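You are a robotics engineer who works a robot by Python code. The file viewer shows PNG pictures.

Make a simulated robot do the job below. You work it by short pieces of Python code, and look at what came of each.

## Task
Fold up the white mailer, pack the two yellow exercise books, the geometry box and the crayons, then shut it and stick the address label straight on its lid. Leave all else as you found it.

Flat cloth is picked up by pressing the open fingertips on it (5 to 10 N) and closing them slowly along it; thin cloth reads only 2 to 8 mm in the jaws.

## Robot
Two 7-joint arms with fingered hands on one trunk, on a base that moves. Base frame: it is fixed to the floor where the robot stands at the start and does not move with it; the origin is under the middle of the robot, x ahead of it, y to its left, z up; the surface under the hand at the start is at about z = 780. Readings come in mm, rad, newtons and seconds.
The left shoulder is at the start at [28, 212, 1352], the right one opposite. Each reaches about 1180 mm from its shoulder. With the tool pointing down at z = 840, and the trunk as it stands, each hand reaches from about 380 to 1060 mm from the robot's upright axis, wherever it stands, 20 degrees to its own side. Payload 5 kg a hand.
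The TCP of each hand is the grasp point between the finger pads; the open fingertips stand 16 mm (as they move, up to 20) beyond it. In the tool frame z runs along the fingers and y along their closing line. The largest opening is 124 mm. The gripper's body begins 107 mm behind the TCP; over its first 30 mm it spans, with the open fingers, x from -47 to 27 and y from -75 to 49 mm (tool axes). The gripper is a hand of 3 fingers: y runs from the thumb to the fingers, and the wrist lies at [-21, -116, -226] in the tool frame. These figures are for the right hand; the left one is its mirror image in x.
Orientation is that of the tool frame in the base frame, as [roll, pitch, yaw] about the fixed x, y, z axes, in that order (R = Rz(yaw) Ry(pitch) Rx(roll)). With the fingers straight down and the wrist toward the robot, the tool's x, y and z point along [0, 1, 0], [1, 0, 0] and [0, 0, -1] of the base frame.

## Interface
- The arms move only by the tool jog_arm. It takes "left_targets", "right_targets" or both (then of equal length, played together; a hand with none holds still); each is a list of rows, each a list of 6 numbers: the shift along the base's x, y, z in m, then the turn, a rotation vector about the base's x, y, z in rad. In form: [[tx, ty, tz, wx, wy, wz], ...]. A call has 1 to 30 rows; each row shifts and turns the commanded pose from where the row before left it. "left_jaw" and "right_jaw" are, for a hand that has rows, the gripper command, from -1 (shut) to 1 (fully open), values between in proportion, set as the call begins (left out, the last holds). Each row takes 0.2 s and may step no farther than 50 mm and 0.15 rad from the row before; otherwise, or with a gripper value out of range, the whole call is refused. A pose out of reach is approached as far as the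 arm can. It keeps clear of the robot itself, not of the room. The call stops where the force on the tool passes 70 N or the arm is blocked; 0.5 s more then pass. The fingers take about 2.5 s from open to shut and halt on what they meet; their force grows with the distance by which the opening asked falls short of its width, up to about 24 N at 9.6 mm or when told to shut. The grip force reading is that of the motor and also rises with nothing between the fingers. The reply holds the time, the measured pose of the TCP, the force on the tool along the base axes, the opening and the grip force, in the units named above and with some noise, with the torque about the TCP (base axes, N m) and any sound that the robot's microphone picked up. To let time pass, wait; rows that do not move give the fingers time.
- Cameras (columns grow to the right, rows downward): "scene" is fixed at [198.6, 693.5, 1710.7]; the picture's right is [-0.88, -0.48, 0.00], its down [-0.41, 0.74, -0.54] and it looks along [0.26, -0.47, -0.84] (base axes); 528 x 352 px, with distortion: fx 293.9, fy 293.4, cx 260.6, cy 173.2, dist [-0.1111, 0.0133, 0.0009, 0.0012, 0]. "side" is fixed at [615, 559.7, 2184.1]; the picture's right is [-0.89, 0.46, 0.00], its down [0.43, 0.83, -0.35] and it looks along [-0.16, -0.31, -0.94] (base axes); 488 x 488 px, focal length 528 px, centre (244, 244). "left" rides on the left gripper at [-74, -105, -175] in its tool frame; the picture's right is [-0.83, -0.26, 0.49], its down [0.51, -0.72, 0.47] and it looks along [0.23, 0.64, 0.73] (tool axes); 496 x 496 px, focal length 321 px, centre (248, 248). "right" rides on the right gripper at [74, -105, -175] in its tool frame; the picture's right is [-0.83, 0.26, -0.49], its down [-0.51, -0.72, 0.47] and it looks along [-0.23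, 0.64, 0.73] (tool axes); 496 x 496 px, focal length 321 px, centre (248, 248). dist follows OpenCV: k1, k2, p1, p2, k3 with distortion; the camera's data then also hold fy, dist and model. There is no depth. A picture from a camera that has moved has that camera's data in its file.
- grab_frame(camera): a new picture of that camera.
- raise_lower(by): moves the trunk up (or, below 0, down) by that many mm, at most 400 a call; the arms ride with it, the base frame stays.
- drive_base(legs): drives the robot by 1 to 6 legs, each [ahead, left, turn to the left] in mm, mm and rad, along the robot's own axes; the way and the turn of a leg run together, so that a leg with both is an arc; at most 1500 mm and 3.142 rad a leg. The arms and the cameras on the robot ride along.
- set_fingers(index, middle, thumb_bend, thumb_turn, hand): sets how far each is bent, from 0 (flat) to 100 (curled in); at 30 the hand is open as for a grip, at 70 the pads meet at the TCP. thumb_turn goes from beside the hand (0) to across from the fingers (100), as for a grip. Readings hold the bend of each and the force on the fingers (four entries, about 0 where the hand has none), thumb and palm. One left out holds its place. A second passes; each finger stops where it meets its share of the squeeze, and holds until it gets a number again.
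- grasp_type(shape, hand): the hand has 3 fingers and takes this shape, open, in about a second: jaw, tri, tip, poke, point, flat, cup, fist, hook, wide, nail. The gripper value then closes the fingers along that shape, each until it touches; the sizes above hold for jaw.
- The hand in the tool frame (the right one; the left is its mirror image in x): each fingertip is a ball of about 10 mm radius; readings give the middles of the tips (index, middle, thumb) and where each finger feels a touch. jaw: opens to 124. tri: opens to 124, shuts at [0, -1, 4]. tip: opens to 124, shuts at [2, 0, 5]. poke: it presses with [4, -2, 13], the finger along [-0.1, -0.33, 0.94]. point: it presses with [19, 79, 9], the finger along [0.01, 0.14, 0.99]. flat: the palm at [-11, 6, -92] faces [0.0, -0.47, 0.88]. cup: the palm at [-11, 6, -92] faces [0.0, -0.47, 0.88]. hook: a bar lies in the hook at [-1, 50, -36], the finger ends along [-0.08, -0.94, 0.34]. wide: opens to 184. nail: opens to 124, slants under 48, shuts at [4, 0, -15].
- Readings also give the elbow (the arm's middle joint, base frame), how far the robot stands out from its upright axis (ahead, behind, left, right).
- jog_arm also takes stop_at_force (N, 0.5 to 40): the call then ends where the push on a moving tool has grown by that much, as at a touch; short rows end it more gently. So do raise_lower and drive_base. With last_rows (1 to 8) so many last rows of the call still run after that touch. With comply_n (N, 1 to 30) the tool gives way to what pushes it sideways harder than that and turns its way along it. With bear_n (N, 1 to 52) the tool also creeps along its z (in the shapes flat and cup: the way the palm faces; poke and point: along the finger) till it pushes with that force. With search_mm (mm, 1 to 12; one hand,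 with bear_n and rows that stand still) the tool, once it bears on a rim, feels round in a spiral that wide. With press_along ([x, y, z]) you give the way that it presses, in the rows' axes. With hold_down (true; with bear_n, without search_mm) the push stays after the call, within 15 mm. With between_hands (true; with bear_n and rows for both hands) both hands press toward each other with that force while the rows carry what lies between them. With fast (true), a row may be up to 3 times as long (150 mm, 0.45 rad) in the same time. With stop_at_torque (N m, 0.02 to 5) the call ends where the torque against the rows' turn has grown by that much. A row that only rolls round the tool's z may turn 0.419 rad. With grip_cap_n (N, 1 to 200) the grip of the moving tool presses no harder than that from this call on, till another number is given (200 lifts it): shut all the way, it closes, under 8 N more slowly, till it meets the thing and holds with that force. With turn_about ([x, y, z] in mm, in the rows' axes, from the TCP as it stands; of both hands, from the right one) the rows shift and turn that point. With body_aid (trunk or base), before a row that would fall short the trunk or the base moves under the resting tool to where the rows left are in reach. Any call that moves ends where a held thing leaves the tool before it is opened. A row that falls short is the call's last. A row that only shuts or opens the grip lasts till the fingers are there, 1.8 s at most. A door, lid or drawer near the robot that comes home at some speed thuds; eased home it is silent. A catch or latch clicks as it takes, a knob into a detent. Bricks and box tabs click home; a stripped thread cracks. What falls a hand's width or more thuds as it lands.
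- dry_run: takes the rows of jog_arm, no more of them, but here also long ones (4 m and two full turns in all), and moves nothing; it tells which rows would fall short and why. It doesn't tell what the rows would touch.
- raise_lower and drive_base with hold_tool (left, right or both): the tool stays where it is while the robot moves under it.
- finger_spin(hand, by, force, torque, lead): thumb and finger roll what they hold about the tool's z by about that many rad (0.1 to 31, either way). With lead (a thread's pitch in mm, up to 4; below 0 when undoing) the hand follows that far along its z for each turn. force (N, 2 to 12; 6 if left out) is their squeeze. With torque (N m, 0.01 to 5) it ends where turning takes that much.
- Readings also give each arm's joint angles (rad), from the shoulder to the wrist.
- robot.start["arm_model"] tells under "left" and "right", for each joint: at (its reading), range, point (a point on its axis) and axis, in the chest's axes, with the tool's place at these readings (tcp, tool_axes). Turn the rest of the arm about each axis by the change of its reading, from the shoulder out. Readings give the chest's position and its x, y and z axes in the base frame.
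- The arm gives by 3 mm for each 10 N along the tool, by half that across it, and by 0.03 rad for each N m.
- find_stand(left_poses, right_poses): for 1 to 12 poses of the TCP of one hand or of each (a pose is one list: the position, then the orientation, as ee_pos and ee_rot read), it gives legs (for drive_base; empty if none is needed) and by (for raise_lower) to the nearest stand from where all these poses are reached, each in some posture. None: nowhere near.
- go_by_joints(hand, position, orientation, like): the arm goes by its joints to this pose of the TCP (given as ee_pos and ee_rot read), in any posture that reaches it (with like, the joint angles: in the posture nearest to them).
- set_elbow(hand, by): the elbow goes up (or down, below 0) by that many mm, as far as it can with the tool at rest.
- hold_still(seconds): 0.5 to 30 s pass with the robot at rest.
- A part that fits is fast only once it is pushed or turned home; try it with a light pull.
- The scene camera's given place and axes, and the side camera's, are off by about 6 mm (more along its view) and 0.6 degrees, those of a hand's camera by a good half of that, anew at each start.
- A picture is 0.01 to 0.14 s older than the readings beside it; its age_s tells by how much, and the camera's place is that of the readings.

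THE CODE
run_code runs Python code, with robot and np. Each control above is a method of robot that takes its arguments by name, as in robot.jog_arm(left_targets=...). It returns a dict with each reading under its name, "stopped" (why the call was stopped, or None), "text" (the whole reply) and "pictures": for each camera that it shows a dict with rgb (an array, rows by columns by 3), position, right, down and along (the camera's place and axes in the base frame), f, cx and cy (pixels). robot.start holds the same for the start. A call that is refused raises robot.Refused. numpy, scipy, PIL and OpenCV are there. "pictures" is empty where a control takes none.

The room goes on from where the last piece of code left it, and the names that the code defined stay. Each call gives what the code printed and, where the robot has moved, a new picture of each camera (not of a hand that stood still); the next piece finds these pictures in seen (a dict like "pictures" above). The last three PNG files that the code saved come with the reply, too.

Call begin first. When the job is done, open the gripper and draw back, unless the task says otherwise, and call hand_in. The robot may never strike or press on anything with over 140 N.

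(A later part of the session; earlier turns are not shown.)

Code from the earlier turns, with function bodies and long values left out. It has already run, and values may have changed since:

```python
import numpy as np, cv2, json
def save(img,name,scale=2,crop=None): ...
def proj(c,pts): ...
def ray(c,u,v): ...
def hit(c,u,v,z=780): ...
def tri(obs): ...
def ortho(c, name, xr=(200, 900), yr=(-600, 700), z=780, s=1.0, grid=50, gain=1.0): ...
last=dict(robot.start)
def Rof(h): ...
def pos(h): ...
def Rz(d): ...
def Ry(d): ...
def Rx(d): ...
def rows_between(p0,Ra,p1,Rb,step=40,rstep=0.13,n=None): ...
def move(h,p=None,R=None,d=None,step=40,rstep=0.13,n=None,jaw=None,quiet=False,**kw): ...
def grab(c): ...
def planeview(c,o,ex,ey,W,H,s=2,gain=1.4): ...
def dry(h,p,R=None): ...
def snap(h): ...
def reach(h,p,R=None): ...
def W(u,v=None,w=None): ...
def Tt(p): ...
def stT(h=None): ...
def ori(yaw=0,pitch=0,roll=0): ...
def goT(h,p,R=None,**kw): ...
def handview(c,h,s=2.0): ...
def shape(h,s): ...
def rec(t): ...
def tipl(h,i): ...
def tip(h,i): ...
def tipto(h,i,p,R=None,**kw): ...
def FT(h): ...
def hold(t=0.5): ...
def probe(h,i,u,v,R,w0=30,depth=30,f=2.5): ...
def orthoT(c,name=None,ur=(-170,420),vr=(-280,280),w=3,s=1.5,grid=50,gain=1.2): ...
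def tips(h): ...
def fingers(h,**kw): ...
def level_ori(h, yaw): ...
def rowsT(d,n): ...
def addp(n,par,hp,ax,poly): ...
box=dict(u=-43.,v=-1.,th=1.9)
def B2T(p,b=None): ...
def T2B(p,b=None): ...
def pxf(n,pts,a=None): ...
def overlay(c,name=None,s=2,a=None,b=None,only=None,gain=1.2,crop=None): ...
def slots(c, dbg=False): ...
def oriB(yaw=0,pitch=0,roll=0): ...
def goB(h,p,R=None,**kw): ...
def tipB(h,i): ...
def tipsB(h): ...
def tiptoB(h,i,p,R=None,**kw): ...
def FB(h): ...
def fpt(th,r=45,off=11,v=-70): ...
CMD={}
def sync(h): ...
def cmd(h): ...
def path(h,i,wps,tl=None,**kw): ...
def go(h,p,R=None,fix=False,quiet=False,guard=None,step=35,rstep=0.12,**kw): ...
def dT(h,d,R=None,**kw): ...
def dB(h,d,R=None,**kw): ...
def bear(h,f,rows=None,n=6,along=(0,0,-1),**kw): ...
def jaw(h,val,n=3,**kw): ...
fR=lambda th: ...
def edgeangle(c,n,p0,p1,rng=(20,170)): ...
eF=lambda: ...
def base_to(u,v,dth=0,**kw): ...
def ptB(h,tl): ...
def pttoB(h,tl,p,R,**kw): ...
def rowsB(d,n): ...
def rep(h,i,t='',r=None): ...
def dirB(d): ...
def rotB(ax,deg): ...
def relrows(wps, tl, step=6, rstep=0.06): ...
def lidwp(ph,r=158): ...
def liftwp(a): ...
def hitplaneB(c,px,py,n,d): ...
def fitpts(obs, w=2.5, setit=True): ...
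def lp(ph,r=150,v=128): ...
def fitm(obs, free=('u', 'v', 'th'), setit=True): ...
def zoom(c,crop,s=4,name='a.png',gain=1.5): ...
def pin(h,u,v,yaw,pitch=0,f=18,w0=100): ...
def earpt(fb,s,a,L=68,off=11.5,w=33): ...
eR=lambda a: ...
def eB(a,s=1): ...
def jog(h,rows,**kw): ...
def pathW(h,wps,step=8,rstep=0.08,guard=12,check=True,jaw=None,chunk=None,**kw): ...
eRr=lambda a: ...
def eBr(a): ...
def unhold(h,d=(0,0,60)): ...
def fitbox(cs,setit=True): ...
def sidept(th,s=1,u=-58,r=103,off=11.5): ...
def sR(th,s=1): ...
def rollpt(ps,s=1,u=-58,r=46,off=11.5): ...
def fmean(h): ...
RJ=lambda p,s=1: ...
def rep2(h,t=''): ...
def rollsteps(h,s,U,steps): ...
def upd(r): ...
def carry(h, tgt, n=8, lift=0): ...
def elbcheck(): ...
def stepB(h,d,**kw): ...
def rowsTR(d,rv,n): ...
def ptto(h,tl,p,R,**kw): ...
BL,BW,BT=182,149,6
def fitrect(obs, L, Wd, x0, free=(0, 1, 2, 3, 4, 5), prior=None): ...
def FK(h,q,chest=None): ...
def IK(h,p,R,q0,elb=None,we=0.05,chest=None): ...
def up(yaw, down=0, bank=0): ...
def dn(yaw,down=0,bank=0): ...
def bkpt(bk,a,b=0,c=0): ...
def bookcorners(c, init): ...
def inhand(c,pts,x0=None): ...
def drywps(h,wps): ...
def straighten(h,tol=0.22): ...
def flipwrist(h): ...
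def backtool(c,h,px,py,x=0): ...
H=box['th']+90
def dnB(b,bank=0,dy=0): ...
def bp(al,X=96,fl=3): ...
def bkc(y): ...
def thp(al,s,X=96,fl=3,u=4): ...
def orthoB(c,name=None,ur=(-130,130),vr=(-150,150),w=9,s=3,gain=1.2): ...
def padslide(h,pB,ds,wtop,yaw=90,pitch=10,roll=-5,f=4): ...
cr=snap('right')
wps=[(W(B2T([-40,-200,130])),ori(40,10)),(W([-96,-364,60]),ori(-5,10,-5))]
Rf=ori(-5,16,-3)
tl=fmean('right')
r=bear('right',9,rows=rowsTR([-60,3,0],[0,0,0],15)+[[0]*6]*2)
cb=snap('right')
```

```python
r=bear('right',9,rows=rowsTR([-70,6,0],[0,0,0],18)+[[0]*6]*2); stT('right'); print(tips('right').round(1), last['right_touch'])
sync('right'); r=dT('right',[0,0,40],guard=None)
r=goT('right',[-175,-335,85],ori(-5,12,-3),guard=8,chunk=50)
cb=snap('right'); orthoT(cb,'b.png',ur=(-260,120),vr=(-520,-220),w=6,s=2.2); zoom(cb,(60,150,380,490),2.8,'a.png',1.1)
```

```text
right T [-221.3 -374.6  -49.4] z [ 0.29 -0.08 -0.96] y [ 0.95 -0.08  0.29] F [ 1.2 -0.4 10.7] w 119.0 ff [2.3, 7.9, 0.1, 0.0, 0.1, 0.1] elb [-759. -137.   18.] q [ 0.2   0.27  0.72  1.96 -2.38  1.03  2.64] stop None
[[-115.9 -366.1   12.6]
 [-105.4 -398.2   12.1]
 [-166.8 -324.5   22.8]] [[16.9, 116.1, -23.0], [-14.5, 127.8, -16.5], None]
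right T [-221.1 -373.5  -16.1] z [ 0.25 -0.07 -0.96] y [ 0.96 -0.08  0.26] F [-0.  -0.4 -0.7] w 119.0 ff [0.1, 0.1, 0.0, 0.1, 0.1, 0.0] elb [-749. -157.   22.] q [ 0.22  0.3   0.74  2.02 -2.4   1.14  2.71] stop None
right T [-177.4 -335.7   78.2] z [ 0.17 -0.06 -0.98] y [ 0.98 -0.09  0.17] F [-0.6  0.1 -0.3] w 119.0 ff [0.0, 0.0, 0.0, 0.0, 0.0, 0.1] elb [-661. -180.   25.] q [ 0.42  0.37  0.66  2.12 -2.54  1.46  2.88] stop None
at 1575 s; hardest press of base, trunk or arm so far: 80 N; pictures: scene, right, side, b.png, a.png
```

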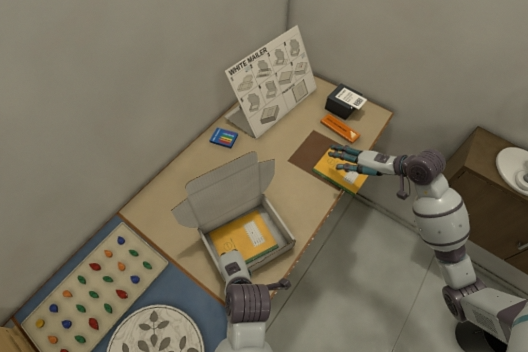

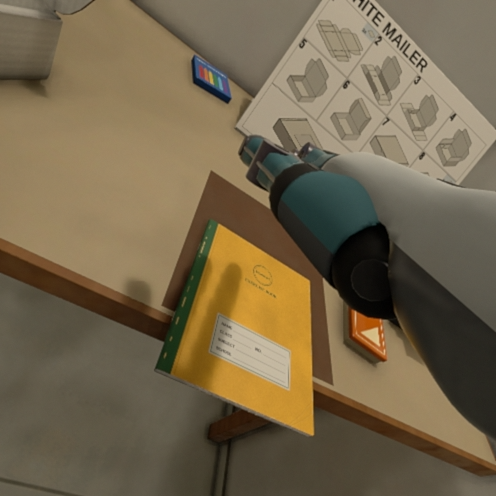

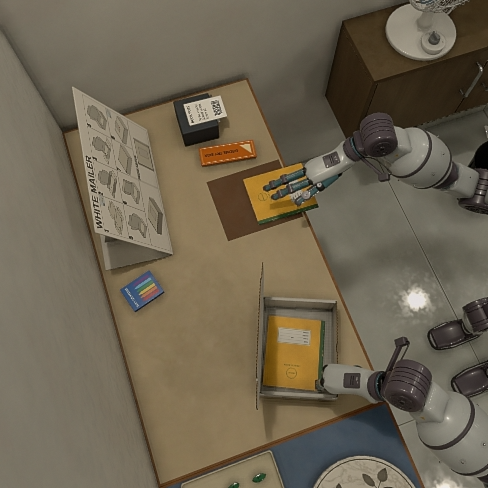

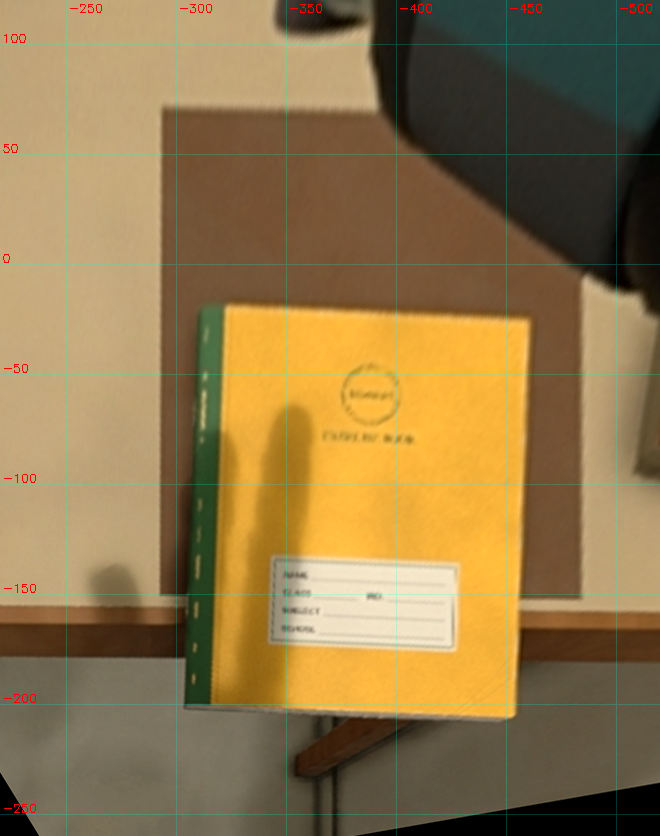

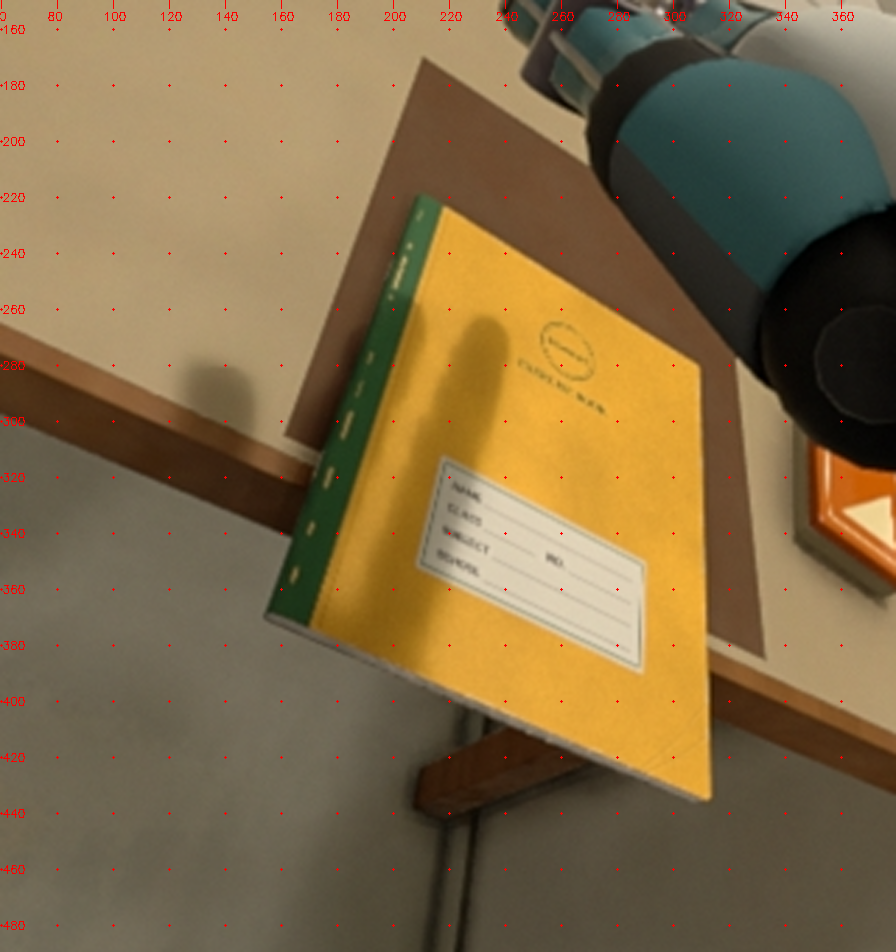

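```python
bk=fitrect([(cb,208.5,218.5,(1,1)),(cb,309.5,280,(1,-1)),(cb,155,367.5,(-1,1)),(cb,313.5,434.5,(-1,-1))],BL,BW,[-112,-382,6,-2,0,0],free=(0,1,2,3))
jaw('left',-0.4,n=6); hold(0.5); sync('left'); r=dB('left',[0,0,70],guard=6); r=dB('left',[-60,40,45],guard=6)
bk[2]=6.5
Rk=dn(bk[3]-5,0,0); pk=bkpt(bk,20,-1); print(pk)
sync('right'); r=dT('right',[-40,0,20],guard=8,chunk=40)
shape('right','jaw'); hold(2.2); sync('right'); jaw('right',44/62-1,n=8); hold(0.5); sync('right')
wps=[(W(bkpt(bk,-60,0,90)),ori(-7,55)),(W(bkpt(bk,-60,0,50)),Rk),(W(bkpt(bk,-45,0,0)),Rk)]
print(drywps('right',wps+[(W(pk),Rk),(W(pk+[0,0,100]),Rk),(W([-190,-280,200]),dn(10,22,0)),(W(B2T([-20,-290,200])),dn(H,25,0)),(W(B2T([0,-50,140])),dn(H,34,0))]))
```

```text
rect [-111.8 -382.     5.8   -2.1    0.     0. ] res [ 1.2 -0.7 -0.6 -0.8  0.4  0.5 -0.9  0.4]
left T [-44.9 167.6 113.1] z [-0.  0. -1.] y [ 0.91 -0.42 -0.  ] F [ 0.1 -0.5 -0.8] w 36.4 ff [0.0, 0.0, 0.0, 0.0, 0.0, 0.1] elb [-356.  558.  131.] q [ 1.18  0.31 -0.81  1.93  0.47 -1.57  0.53] stop None
left T [-80.1 230.3 159.5] z [-0.  0. -1.] y [ 0.91 -0.42 -0.  ] F [ 0.4  0.6 -0.2] w 36.4 ff [0.0, 0.1, 0.1, 0.0, 0.0, 0.1] elb [-371.  614.  144.] q [ 1.17  0.42 -0.72  2.1   0.57 -1.66  0.53] stop None
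[-182.76260901 -380.3626923     3.5       ]
right T [-217.5 -334.8   99.8] z [ 0.17 -0.06 -0.98] y [ 0.98 -0.09  0.17] F [-0.2 -0.5  0. ] w 119.0 ff [0.0, 0.0, 0.1, 0.0, 0.1, 0.0] elb [-667. -164.   20.] q [ 0.41  0.32  0.75  2.2  -2.51  1.55  2.84] stop None
17
every row is in reach
right fingertips at the last pose, as now bent (base frame): [[374.0, 406.0, 943.0], [394.0, 392.0, 943.0], [361.0, 371.0, 890.0]]
at 1597 s; hardest press of base, trunk or arm so far: 80 N; pictures: scene, right, left, side
```

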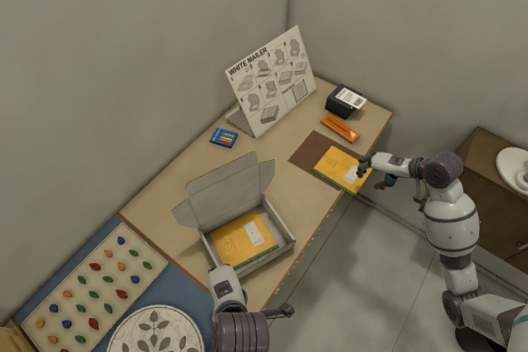

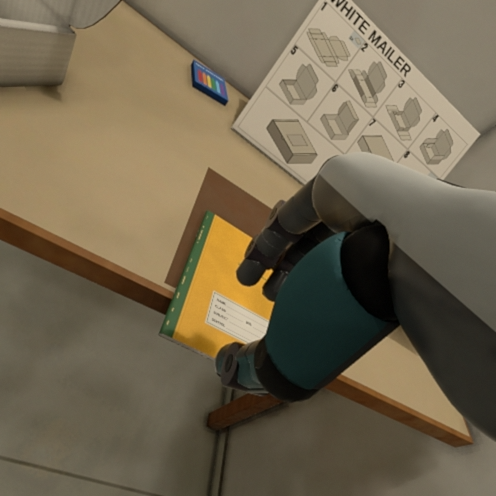

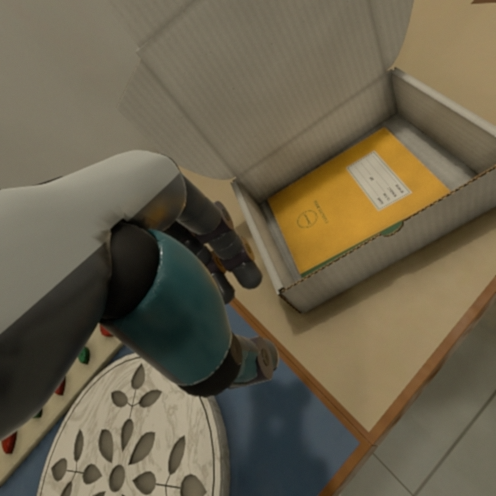

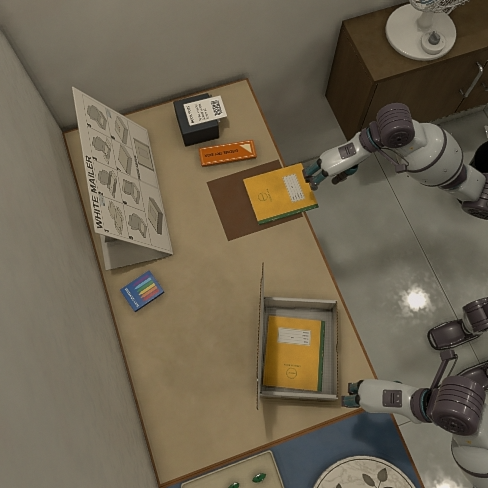

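```python
Rk=dn(bk[3],0,0)
r=go('right',W(bkpt(bk,-60,0,90)),ori(-4,55),guard=8,chunk=40); assert not r['stopped']
r=go('right',W(bkpt(bk,-60,0,50)),Rk,guard=8,chunk=40); assert not r['stopped']
r=go('right',W(bkpt(bk,-40,-1,0)),Rk,guard=6,fix=True); assert not r['stopped']
r=go('right',W(pk),Rk,guard=3,step=6,fix=True); assert not r['stopped']
jaw('right',-1,n=8); hold(0.5); stT('right'); print(tips('right').round(1),last['right_touch'])
```

```text
right T [-261.  -376.3   92.9] z [ 0.82 -0.06 -0.57] y [ 0.57 -0.04  0.82] F [-0.   0.2  0.8] w 43.9 ff [0.0, 0.0, 0.1, 0.0, 0.0, 0.1] elb [-789.  -58.    4.] q [ 0.16  0.07  0.99  2.05 -1.56  0.81  2.04] stop None
right T [-260.4 -377.    53.4] z [ 1.   -0.04  0.01] y [-0.01  0.    1.  ] F [-0.2 -0.3  0.2] w 43.9 ff [0.1, 0.1, 0.0, 0.0, 0.0, 0.1] elb [-703.   -5.  -14.] q [ 0.36 -0.03  1.06  1.62 -0.75  1.16  1.18] stop None
right T [-242.3 -377.5    2.4] z [ 1.   -0.04 -0.  ] y [-0.   -0.01  1.  ] F [-0.7 -0.3 -0.9] w 43.9 ff [0.1, 0.0, 0.0, 0.1, 0.0, 0.0] elb [-688.  -19.  -15.] q [ 0.39 -0.01  1.04  1.47 -0.73  1.22  1.09] stop None
right T [-182.7 -380.     3.8] z [ 1.   -0.03 -0.01] y [ 0.01 -0.    1.  ] F [ 0.5  0.1 -0.2] w 43.9 ff [0.0, 0.1, 0.0, 0.1, 0.0, 0.0] elb [-645.  -35.  -12.] q [ 0.47  0.03  1.    1.4  -0.77  1.18  1.06] stop None
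right T [-182.8 -379.4    4.3] z [ 1.   -0.03 -0.  ] y [0. 0. 1.] F [-0.2  0.2  0.1] w 0.1 ff [18.1, 6.4, 0.0, 0.0, 24.5, 0.1] elb [-646.  -36.  -15.] q [ 0.47  0.03  1.    1.4  -0.77  1.19  1.06] stop None
[[-178.1 -369.6   12.5]
 [-179.2 -395.3   13.4]
 [-178.7 -378.8   -6.4]] [[9.9, 2.0, 5.0], [-15.7, 2.2, 4.3], [1.2, -4.8, 4.2]]
at 1618 s; hardest press of base, trunk or arm so far: 80 N; pictures: scene, right, side
```

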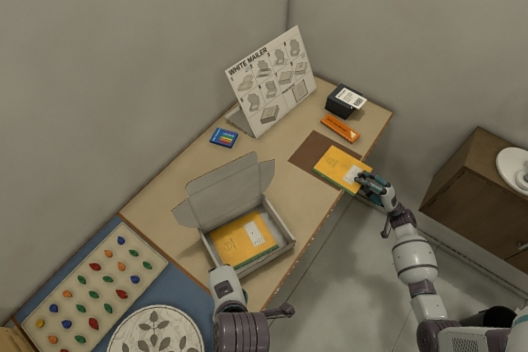

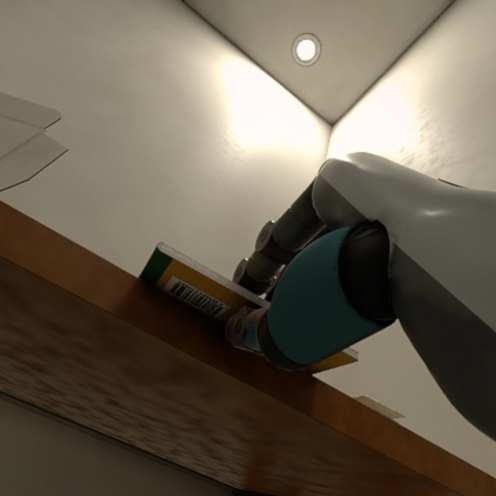

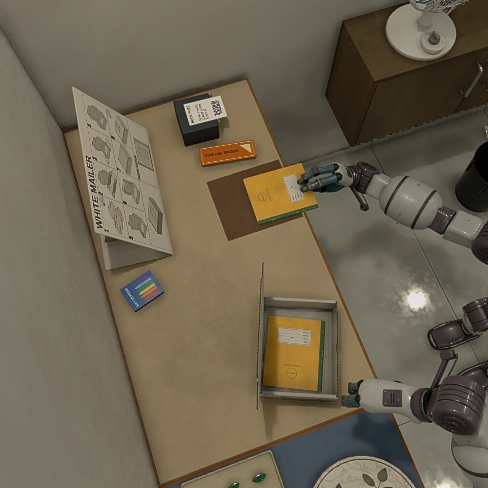

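```python
sync('right')
r=dT('right',[0,0,25],guard=8,step=4); assert not r['stopped']
r=pathW('right',[(W([-183,-370,110]),dn(-2,5,0))],step=12,guard=None,chunk=120); assert not r['stopped']
for p_,R_ in [(W([-190,-300,200]),dn(10,25,0)),(W(B2T([-20,-290,215])),dn(H,30,0)),(W(B2T([10,-55,205])),dn(H,33,0))]:
    r=pathW('right',[(p_,R_)],step=25,rstep=0.1,guard=None,chunk=80); stT('right'); assert not r['stopped']
hold(0.5); cr=snap('right'); save(cr,'a.png',2); cl=snap('left'); save(cl,'b.png',2)
```

```text
right T [-182.4 -380.8   29.6] z [ 1.   -0.03 -0.  ] y [0. 0. 1.] F [ 0.5 -0.5 -0.8] w 0.1 ff [18.8, 7.2, 0.0, 0.0, 26.9, 0.0] elb [-655.  -31.  -13.] q [ 0.47  0.02  1.    1.48 -0.79  1.15  1.1 ] stop None
right T [-191.1 -301.7  200.7] z [ 0.89  0.15 -0.42] y [0.42 0.07 0.91] F [-0.2 -0.4 -1. ] w 0.1 ff [17.4, 6.4, 0.1, 0.0, 24.8, 0.0] elb [-846. -232.   90.] q [-0.04  0.47  0.7   2.1  -1.01  0.44  1.83] stop None
right T [-128.7 -200.8  215.1] z [ 0.36  0.79 -0.5 ] y [0.21 0.46 0.86] F [-0.8 -0.4 -1. ] w 0.1 ff [17.0, 6.4, 0.0, 0.1, 24.1, 0.0] elb [-644. -349.  150.] q [ 0.42  0.83  0.31  1.64 -0.69  1.26  1.78] stop None
right T [ -4.    0.4 204.2] z [ 0.35  0.76 -0.55] y [0.23 0.5  0.84] F [-0.2  0.9 -0.4] w 0.1 ff [17.0, 6.3, 0.0, 0.0, 24.1, 0.0] elb [-516. -293.  121.] q [ 0.78  0.7  -0.13  1.67 -0.96  0.97  1.9 ] stop None
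at 1633 s; hardest press of base, trunk or arm so far: 80 N; pictures: scene, right, side, a.png, b.png
```

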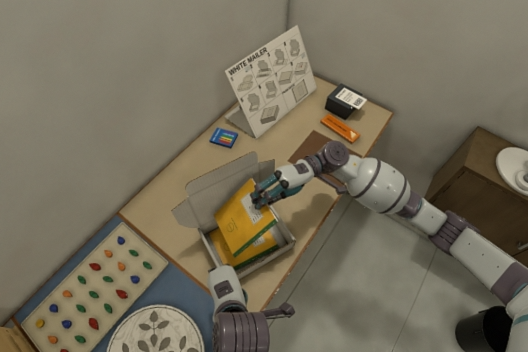

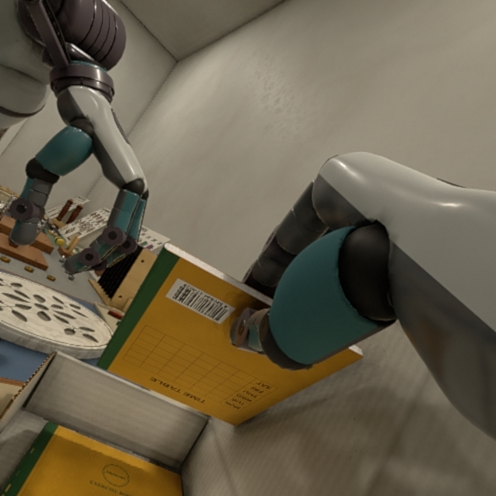

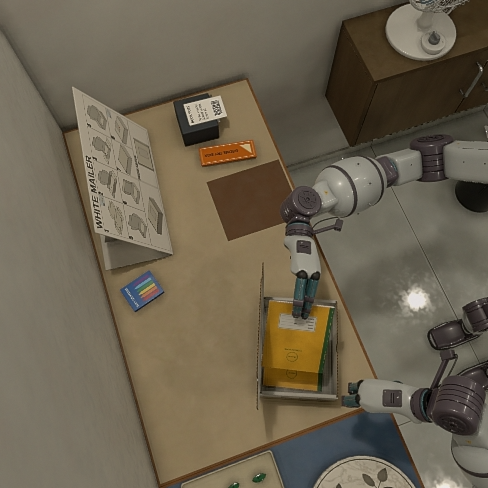

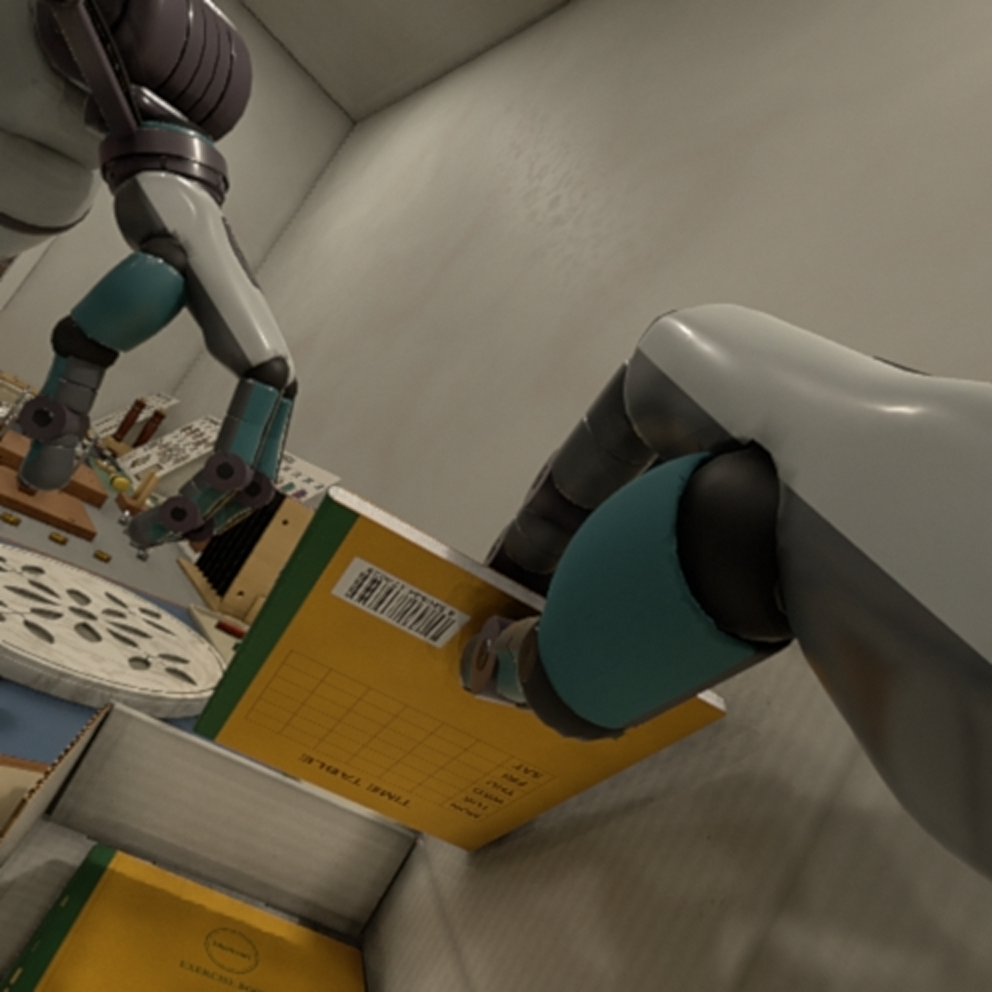

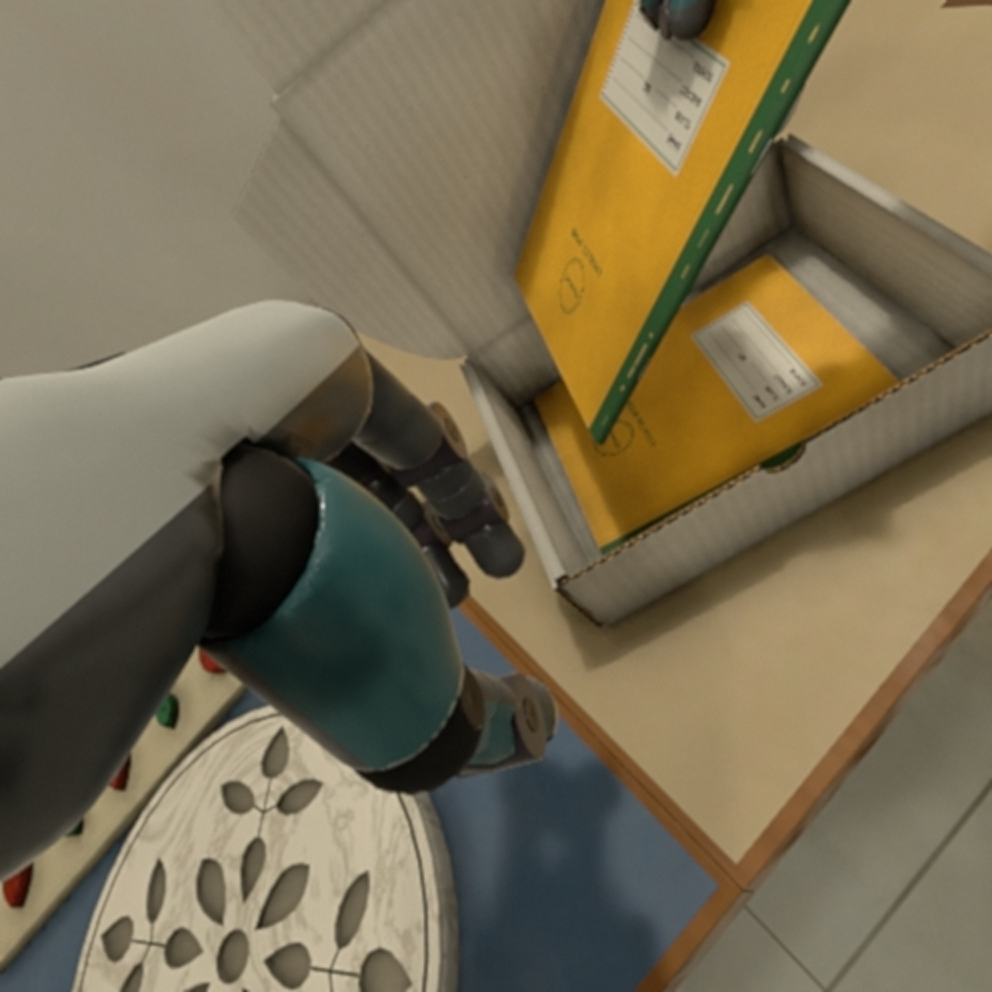

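```python
fitm([(cl,560/2,583/2,'F',(-157.5,119)),(cl,465/2,364/2,'B',(157.5,119)),(cl,782/2,140/2,'B',(157.5,-119)),(cr,108/2,706/2,'F',(-157.5,118)),(cr,419/2,834/2,'B',(157.5,118))])
H=box['th']+90
y,rel,g=inhand(cr,[(163.5,247.5),(97.5,366),(236,426),(363,357)]); print(bkc(y))
UB=12+g[1]*-1*-1*0-g[1]; La=BL-g[0]
def bp(al,X=82,fl=9): a=np.radians(al); return [UB,X-La*np.cos(a)+4*np.sin(a),fl+La*np.sin(a)+4*np.cos(a)]
p1=bp(43,78); p1[2]+=18
r=path('right',None,[(p1,dnB(34,0))],guard=3,step=10); rep2('right'); assert not r['stopped']
for al,be,X in [(43,34,79),(37,37,81),(31,43,83)]:
    r=path('right',None,[(bp(al,X),dnB(be,0))],guard=4,step=4); rep2('right',al); assert not r['stopped']
hold(0.5); cr=snap('right'); cl=snap('left'); zoom(cl,(240,70,480,330),3.7,'b.png',1.2); zoom(cr,(100,240,400,420),3.3,'a.png',1.3)
```

```text
fit {'u': 10.2, 'v': 57.9, 'th': -22.7} res [ 0.2  2.  -1.6 -0.2 -0.6 -1.3 -0.4 -0.1  0.   3.4]
rect [ 22.6  45.3 153.2  62.5  42.7  -1.7] res [-0.2  0.3  0.5 -0.1 -0.9  0.2  0.4 -0.4]
rel yaw,droop,bank [-2.1  9.6  0. ] tcp in book (from near edge, left, above underside) [18.1  2.9  2. ]
[[-63.6 -68.8 213.3]
 [-52.5  64.5  89.9]
 [ 96.2  55.2  93.2]
 [ 85.1 -78.2 216.6]]
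 fing [ 14.9 -29.9 145.5] thumb [ 11.1 -42.4 130.7] F [-0.2  0.3 -0.5] w 0.1 ff [16.5, 5.5, 0.0, 0.0, 22.8, 0.0] | other F [ 0.6 -1.   0.5]
43 fing [ 15.1 -30.  128.8] thumb [ 10.5 -41.8 113.3] F [ 0.2 -0.2 -0.4] w 0.1 ff [16.6, 5.4, 0.0, 0.0, 22.7, 0.1] | other F [-0.1 -0.5  0.1]
37 fing [ 14.7 -38.3 115.6] thumb [ 10.6 -51.4  99.7] F [ 0.1 -0.3 -0.7] w 0.1 ff [16.8, 4.7, 0.0, 0.1, 21.7, 0.0] | other F [0.8 0.  0.1]
31 fing [ 15.5 -49.5 100. ] thumb [ 11.5 -64.   85. ] F [-0.2  0.2  0. ] w 0.1 ff [19.5, 4.5, 0.1, 0.1, 23.5, 0.0] | other F [-0.5  0.1  0.3]
at 1641 s; hardest press of base, trunk or arm so far: 80 N; pictures: scene, right, side, b.png, a.png
```

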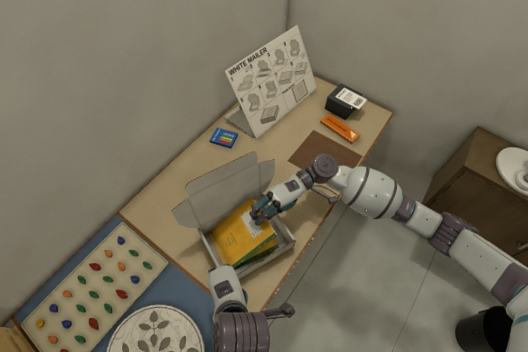

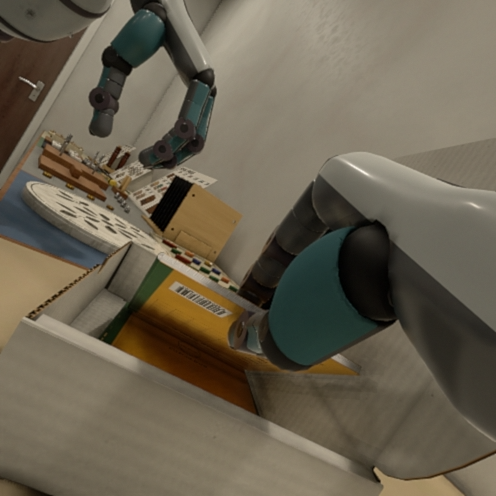

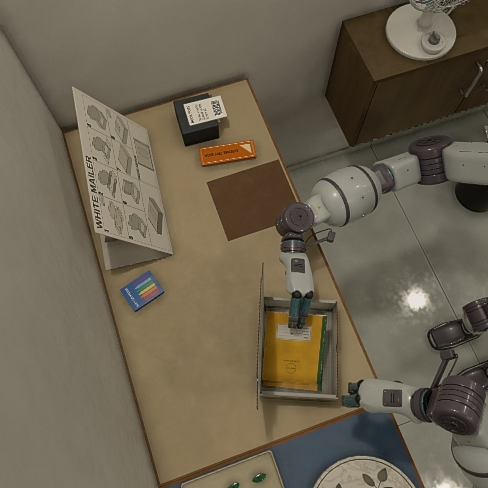

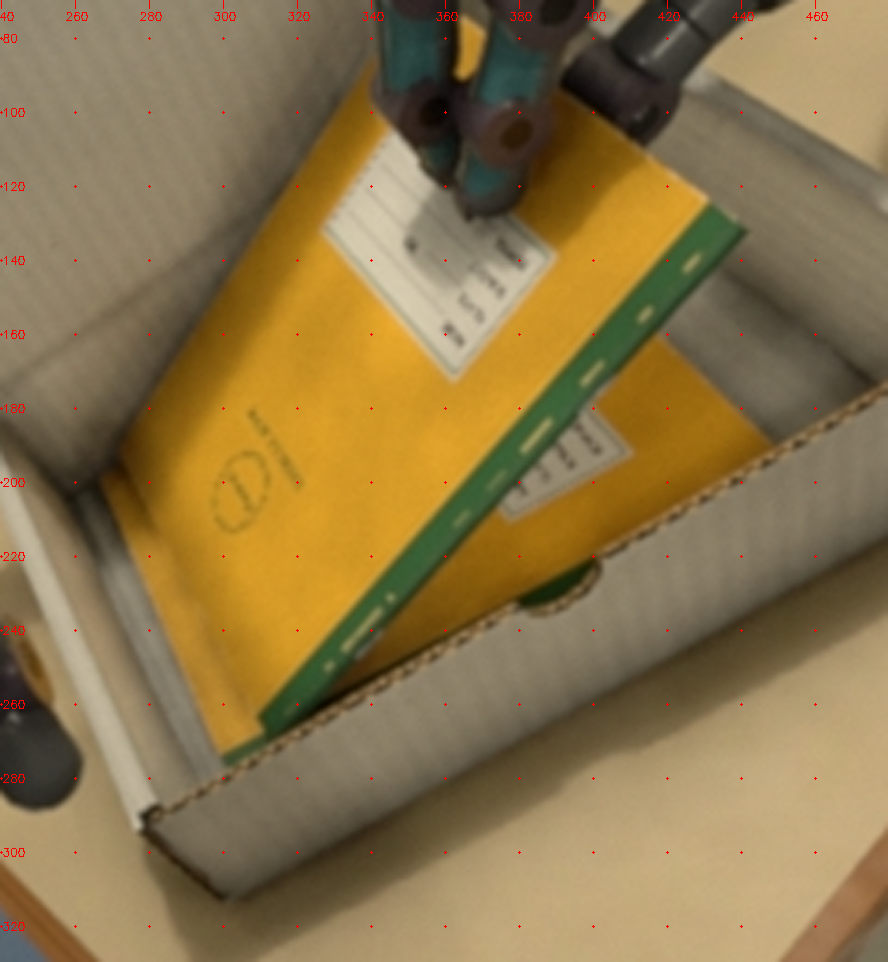

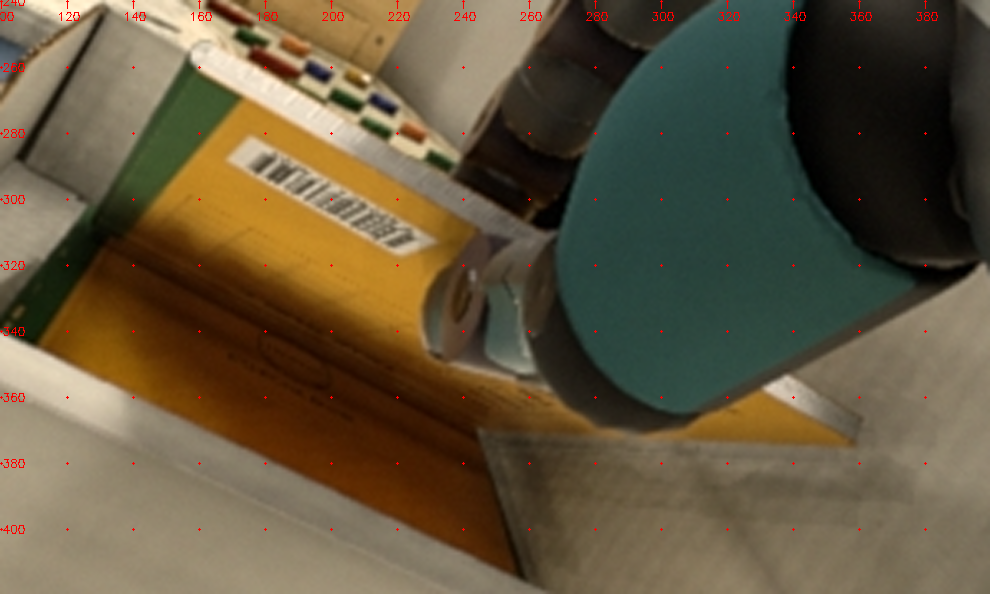

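```python
r=upd(robot.set_fingers(index=0,middle=0,hand='right')); hold(1.5)
upd(robot.set_fingers(index=0,middle=0,hand='right')); hold(0.5); sync('right'); rep2('right'); print(last['right_bend'],last['right_touch'])
for al,s,be in [(27,170,54),(24,173,66),(21,175,78),(18,176,88),(16,177,96)]:
    r=path('right',2,[(thp(al,s,X=84,fl=9,u=11),dnB(be,0))],guard=3,step=5); rep2('right',al)
    if r['stopped'] or last['right_finger forces'][4]<0.15: break
hold(0.5); rep2('right'); cl=snap('left'); zoom(cl,(240,70,480,330),3.7,'b.png',1.2)
```

```text
fing [  8.8   8.8 196.2] thumb [ 10.7 -64.1  84.2] F [0.4 0.3 0.2] w 105.2 ff [0.0, 0.0, 0.0, 0.1, 0.5, 0.0] | other F [-0.1 -0.1  0. ]
[11.0, 0.0, 86.0, 100.0] [None, None, [-1.8, -3.7, 1.6]]
27 fing [  9.   24.3 182.8] thumb [ 10.3 -69.3  76.2] F [ 0.8 -0.9 -0.2] w 122.7 ff [0.0, 0.1, 0.1, 0.0, 0.4, 0.0] | other F [-0.   0.4  0.2]
24 fing [  8.   38.1 156.7] thumb [  9.3 -75.6  71.9] F [-0.2 -0.3 -0.8] w 122.5 ff [0.0, 0.0, 0.1, 0.0, 0.4, 0.1] | other F [ 0.5  1.  -0.7]
21 fing [  9.2  47.  123.6] thumb [ 10.2 -81.5  63.4] F [ 0.3  0.2 -0.5] w 122.6 ff [0.1, 0.0, 0.0, 0.0, 0.4, 0.1] | other F [-0.6  0.2  0. ]
18 fing [ 9.1 51.5 90.4] thumb [ 10.8 -84.3  54.6] F [-0.  -0.1  0.5] w 122.0 ff [0.0, 0.1, 0.0, 0.0, 0.0, 0.1] | other F [-0.9  0.6 -0.1]
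 fing [ 8.9 51.6 90.7] thumb [ 11.  -84.2  54.9] F [-0.1 -0.6  0.2] w 122.0 ff [0.1, 0.0, 0.0, 0.0, 0.1, 0.0] | other F [-0.2 -0.3  0.3]
at 1651 s; hardest press of base, trunk or arm so far: 80 N; pictures: scene, right, side, b.png
```

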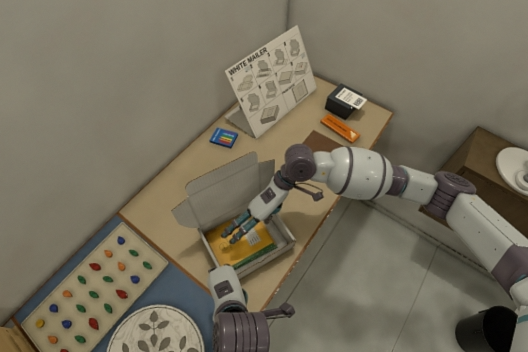

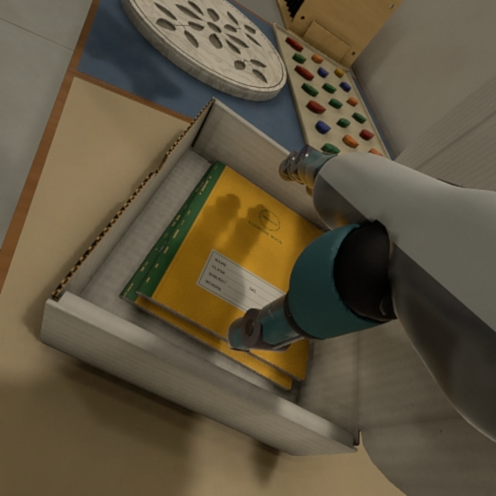

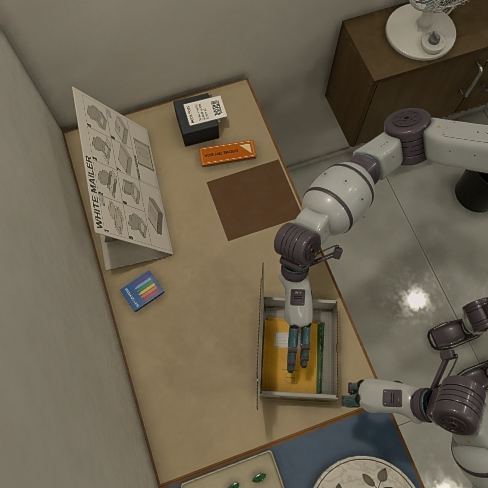

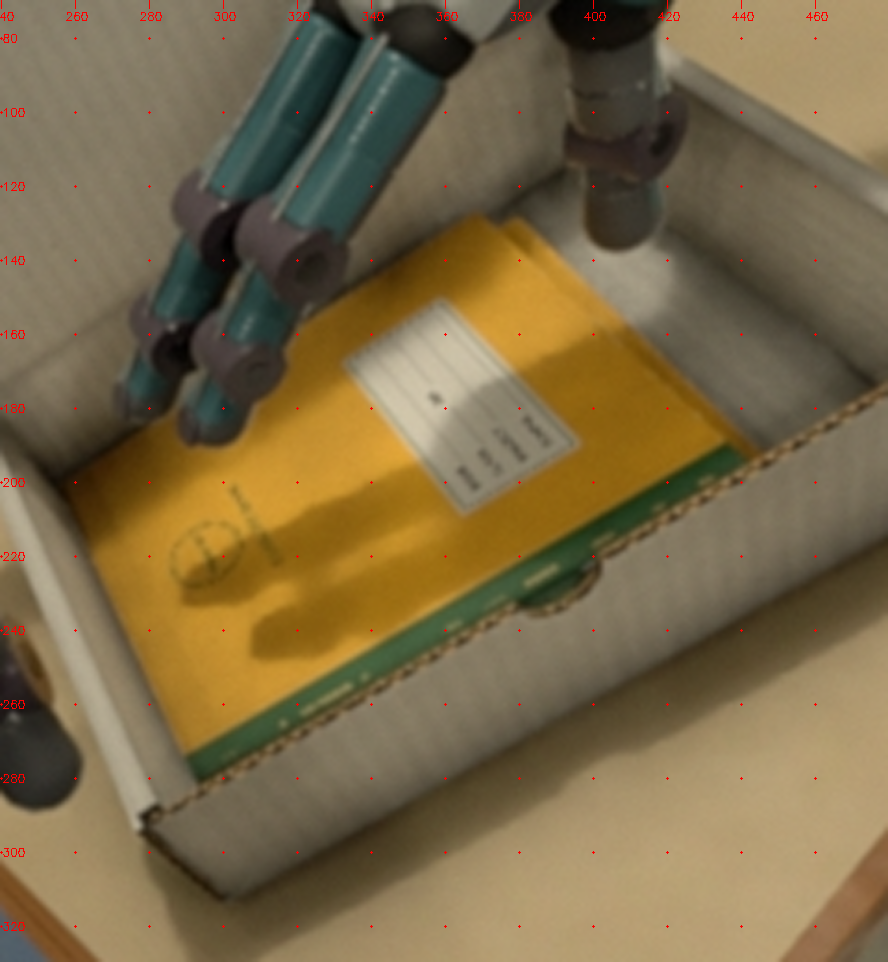

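```python
sync('right'); r=dB('right',[0,0,90],guard=6); assert not r['stopped']
shape('right','flat'); hold(2.0); sync('right'); sync('left')
r=goB('left',[-95,80,110],oriB(0,0),guard=6); assert not r['stopped']
r=goB('left',[-95,80,44],oriB(0,0),guard=4); assert not r['stopped']
jaw('left',-1,n=7); hold(0.5); rep2('left')
padslide('right',(14,74),[(-1,-23)],15,f=4.5,pitch=11,roll=-3)
cr=snap('right'); orthoB(cr,'a.png',w=15)
```

```text
right T [ -7.6 -10.2 148.3] z [ 0.01  0.04 -1.  ] y [0.39 0.92 0.04] F [-0.2  0.5 -0.4] w 122.0 ff [0.1, 0.0, 0.0, 0.0, 0.0, 0.1] elb [-415. -335.  252.] q [ 1.25  0.87 -0.65  1.72 -1.64  1.3   2.55] stop None
left T [-45.6 168.  111.2] z [ 0. -0. -1.] y [ 0.92 -0.39  0.  ] F [-0.1  0.5  0.2] w 36.4 ff [0.0, 0.0, 0.0, 0.1, 0.1, 0.0] elb [-355.  563.  124.] q [ 1.18  0.31 -0.8   1.94  0.45 -1.58  0.55] stop None
left T [-45.8 169.1  45.8] z [-0. -0. -1.] y [ 0.92 -0.39  0.  ] F [0.3 0.5 0.2] w 36.4 ff [0.0, 0.0, 0.0, 0.0, 0.0, 0.0] elb [-384.  568.  106.] q [ 1.1   0.33 -0.84  1.89  0.39 -1.47  0.55] stop None
 fing [-86.4  84.4  41.4] thumb [-104.9   80.3   42.8] F [-0.6 -0.5  0.6] w 0.5 ff [13.3, 7.3, 0.0, 0.0, 20.9, 0.0] | other F [ 0.  -0.4 -0.3]
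 fing [13.3 73.1 28.2] thumb [-39.6  13.6  46.3] F [ 1.2 -0.5  0.1] w 119.1 ff [0.0, 0.0, 0.1, 0.1, 0.1, 0.0] | other F [-0.5  0.5 -0.5]
down [[-2.4, 67.3, 22.3], [29.5, 80.5, 21.7], [-38.9, 13.5, 38.5]] [-0.7 -1.8  3. ] [0.5, 2.0, 0.1, 0.0, 0.0, 0.0] [[16.2, 116.6, -22.1], [-14.1, 131.6, -16.6], None]
slid [[-4.9, 47.1, 23.4], [26.7, 59.8, 21.3], [-41.5, -6.6, 40.0]] [-0.2  5.4  7.4] [0.0, 3.9, 0.1, 0.0, 4.6, 0.0] [None, [-14.8, 130.1, -15.6], [13.3, -37.2, -104.1]]
right T [ -2.5 -10.8  99.4] z [ 0.12  0.15 -0.98] y [0.38 0.91 0.19] F [-0.5  0.1 -0.5] w 0.1 ff [0.0, 0.0, 0.0, 0.1, 0.0, 0.0] elb [-450. -343.  224.] q [ 1.1   0.88 -0.59  1.72 -1.6   1.1   2.4 ] stop None
at 1688 s; hardest press of base, trunk or arm so far: 80 N; pictures: scene, right, left, side, a.png
```

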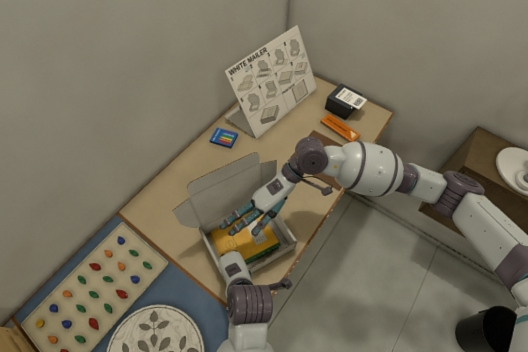

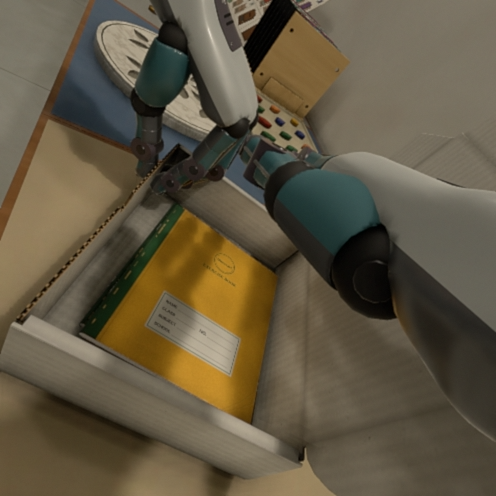

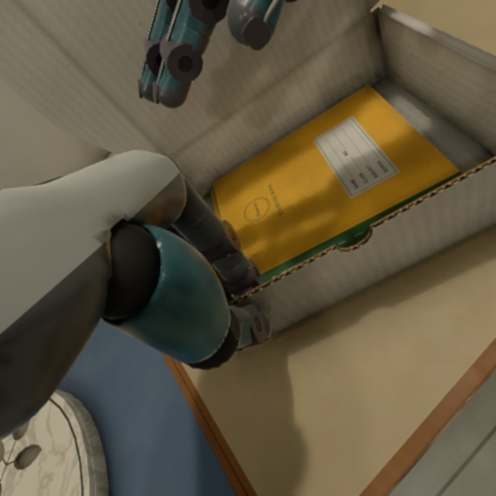

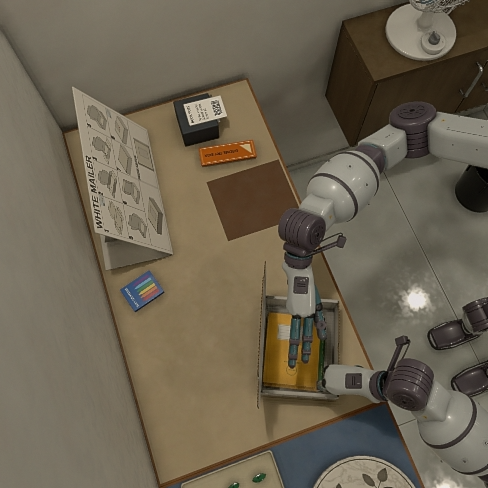

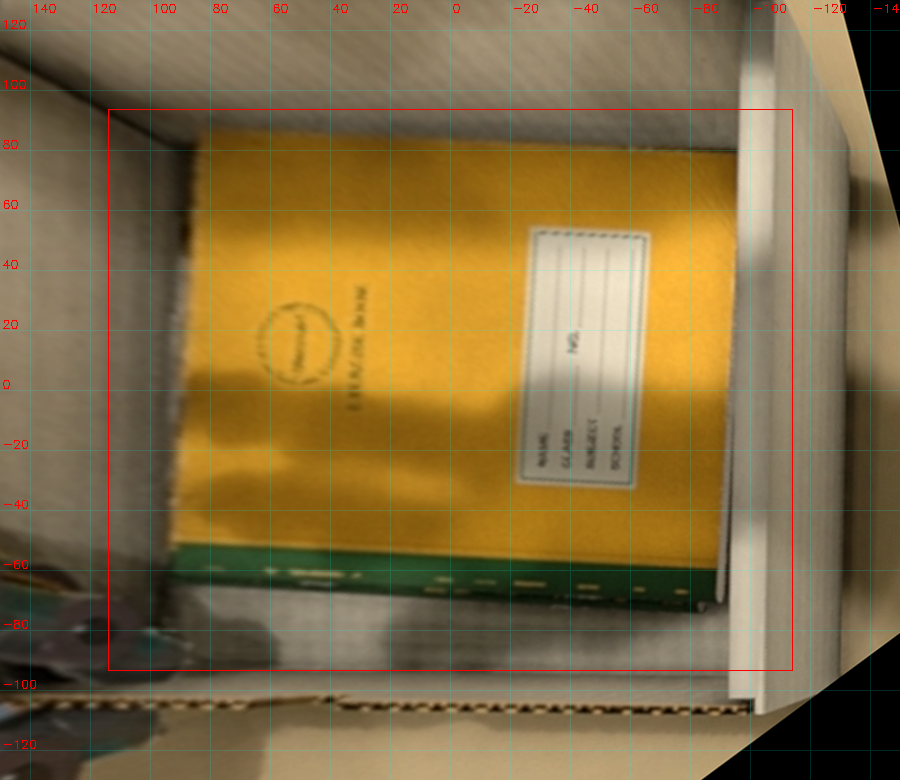

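```python
jaw('left',-0.4,n=6); hold(0.5); sync('left'); r=dB('left',[0,0,70],guard=6); r=dB('left',[-70,50,60],guard=6)
cl=snap('left'); save(cl,'a.png',2)
shape('right','jaw'); hold(2.0); sync('right')
r=pathW('right',[(W(B2T([-60,-170,170])),ori(55,10))],step=25,rstep=0.1,guard=10,chunk=60); assert not r['stopped']
r=upd(robot.raise_lower(by=90,hold_tool='both')); print(r['stopped']); hold(0.5); CMD.clear(); stT(); elbcheck()
base_to(-610,230,hold_tool='both'); stT()
```

```text
left T [-45.7 167.1 114.5] z [ 0. -0. -1.] y [ 0.92 -0.38  0.  ] F [0.2 0.4 0.4] w 38.0 ff [0.0, 0.1, 0.0, 0.0, 0.0, 0.0] elb [-356.  560.  126.] q [ 1.18  0.3  -0.8   1.94  0.45 -1.59  0.55] stop None
left T [-91.  243.1 174.8] z [ 0. -0. -1.] y [ 0.92 -0.38  0.  ] F [ 0.7 -0.3  0. ] w 38.0 ff [0.0, 0.1, 0.1, 0.1, 0.0, 0.0] elb [-372.  617.  140.] q [ 1.17  0.44 -0.69  2.14  0.58 -1.71  0.56] stop None
None
left T [-91.3 242.5 174.8] z [ 0. -0. -1.] y [ 0.92 -0.38  0.  ] F [-0.6  0.   0.5] w 38.0 ff [0.1, 0.0, 0.1, 0.0, 0.0, 0.0] elb [-433.  636.  229.] q [ 0.91  0.48 -0.79  2.    0.52 -1.47  0.54] stop None
right T [-111.5  -73.5  169.1] z [ 0.09  0.14 -0.98] y [0.57 0.81 0.17] F [-0.2  0.4  0.2] w 116.5 ff [0.0, 0.0, 0.0, 0.1, 0.1, 0.0] elb [-576. -411.  372.] q [ 0.7   1.12 -0.57  1.88 -1.58  0.88  2.58] stop None
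base [-613.2  231.8    0. ] 1.0 None [600.0, 260.0, 524.0, 771.0]
left T [-92.2 243.8 175.9] z [ 0. -0. -1.] y [ 0.92 -0.38  0.  ] F [ 0.2 -0.7 -0.8] w 38.0 ff [0.0, 0.1, 0.0, 0.0, 0.1, 0.1] elb [-357.  669.  202.] q [ 0.77  0.53 -0.84  2.3   0.4  -1.6   0.68] stop None
right T [-113.4  -74.3  170.6] z [ 0.1   0.14 -0.98] y [0.56 0.81 0.17] F [0.3 0.4 0.7] w 116.5 ff [0.0, 0.1, 0.1, 0.1, 0.1, 0.0] elb [-529. -453.  507.] q [ 0.37  1.48 -0.52  2.17 -1.48  0.53  2.6 ] stop None
at 1718 s; hardest press of base, trunk or arm so far: 80 N; pictures: scene, right, left, side, a.png
```

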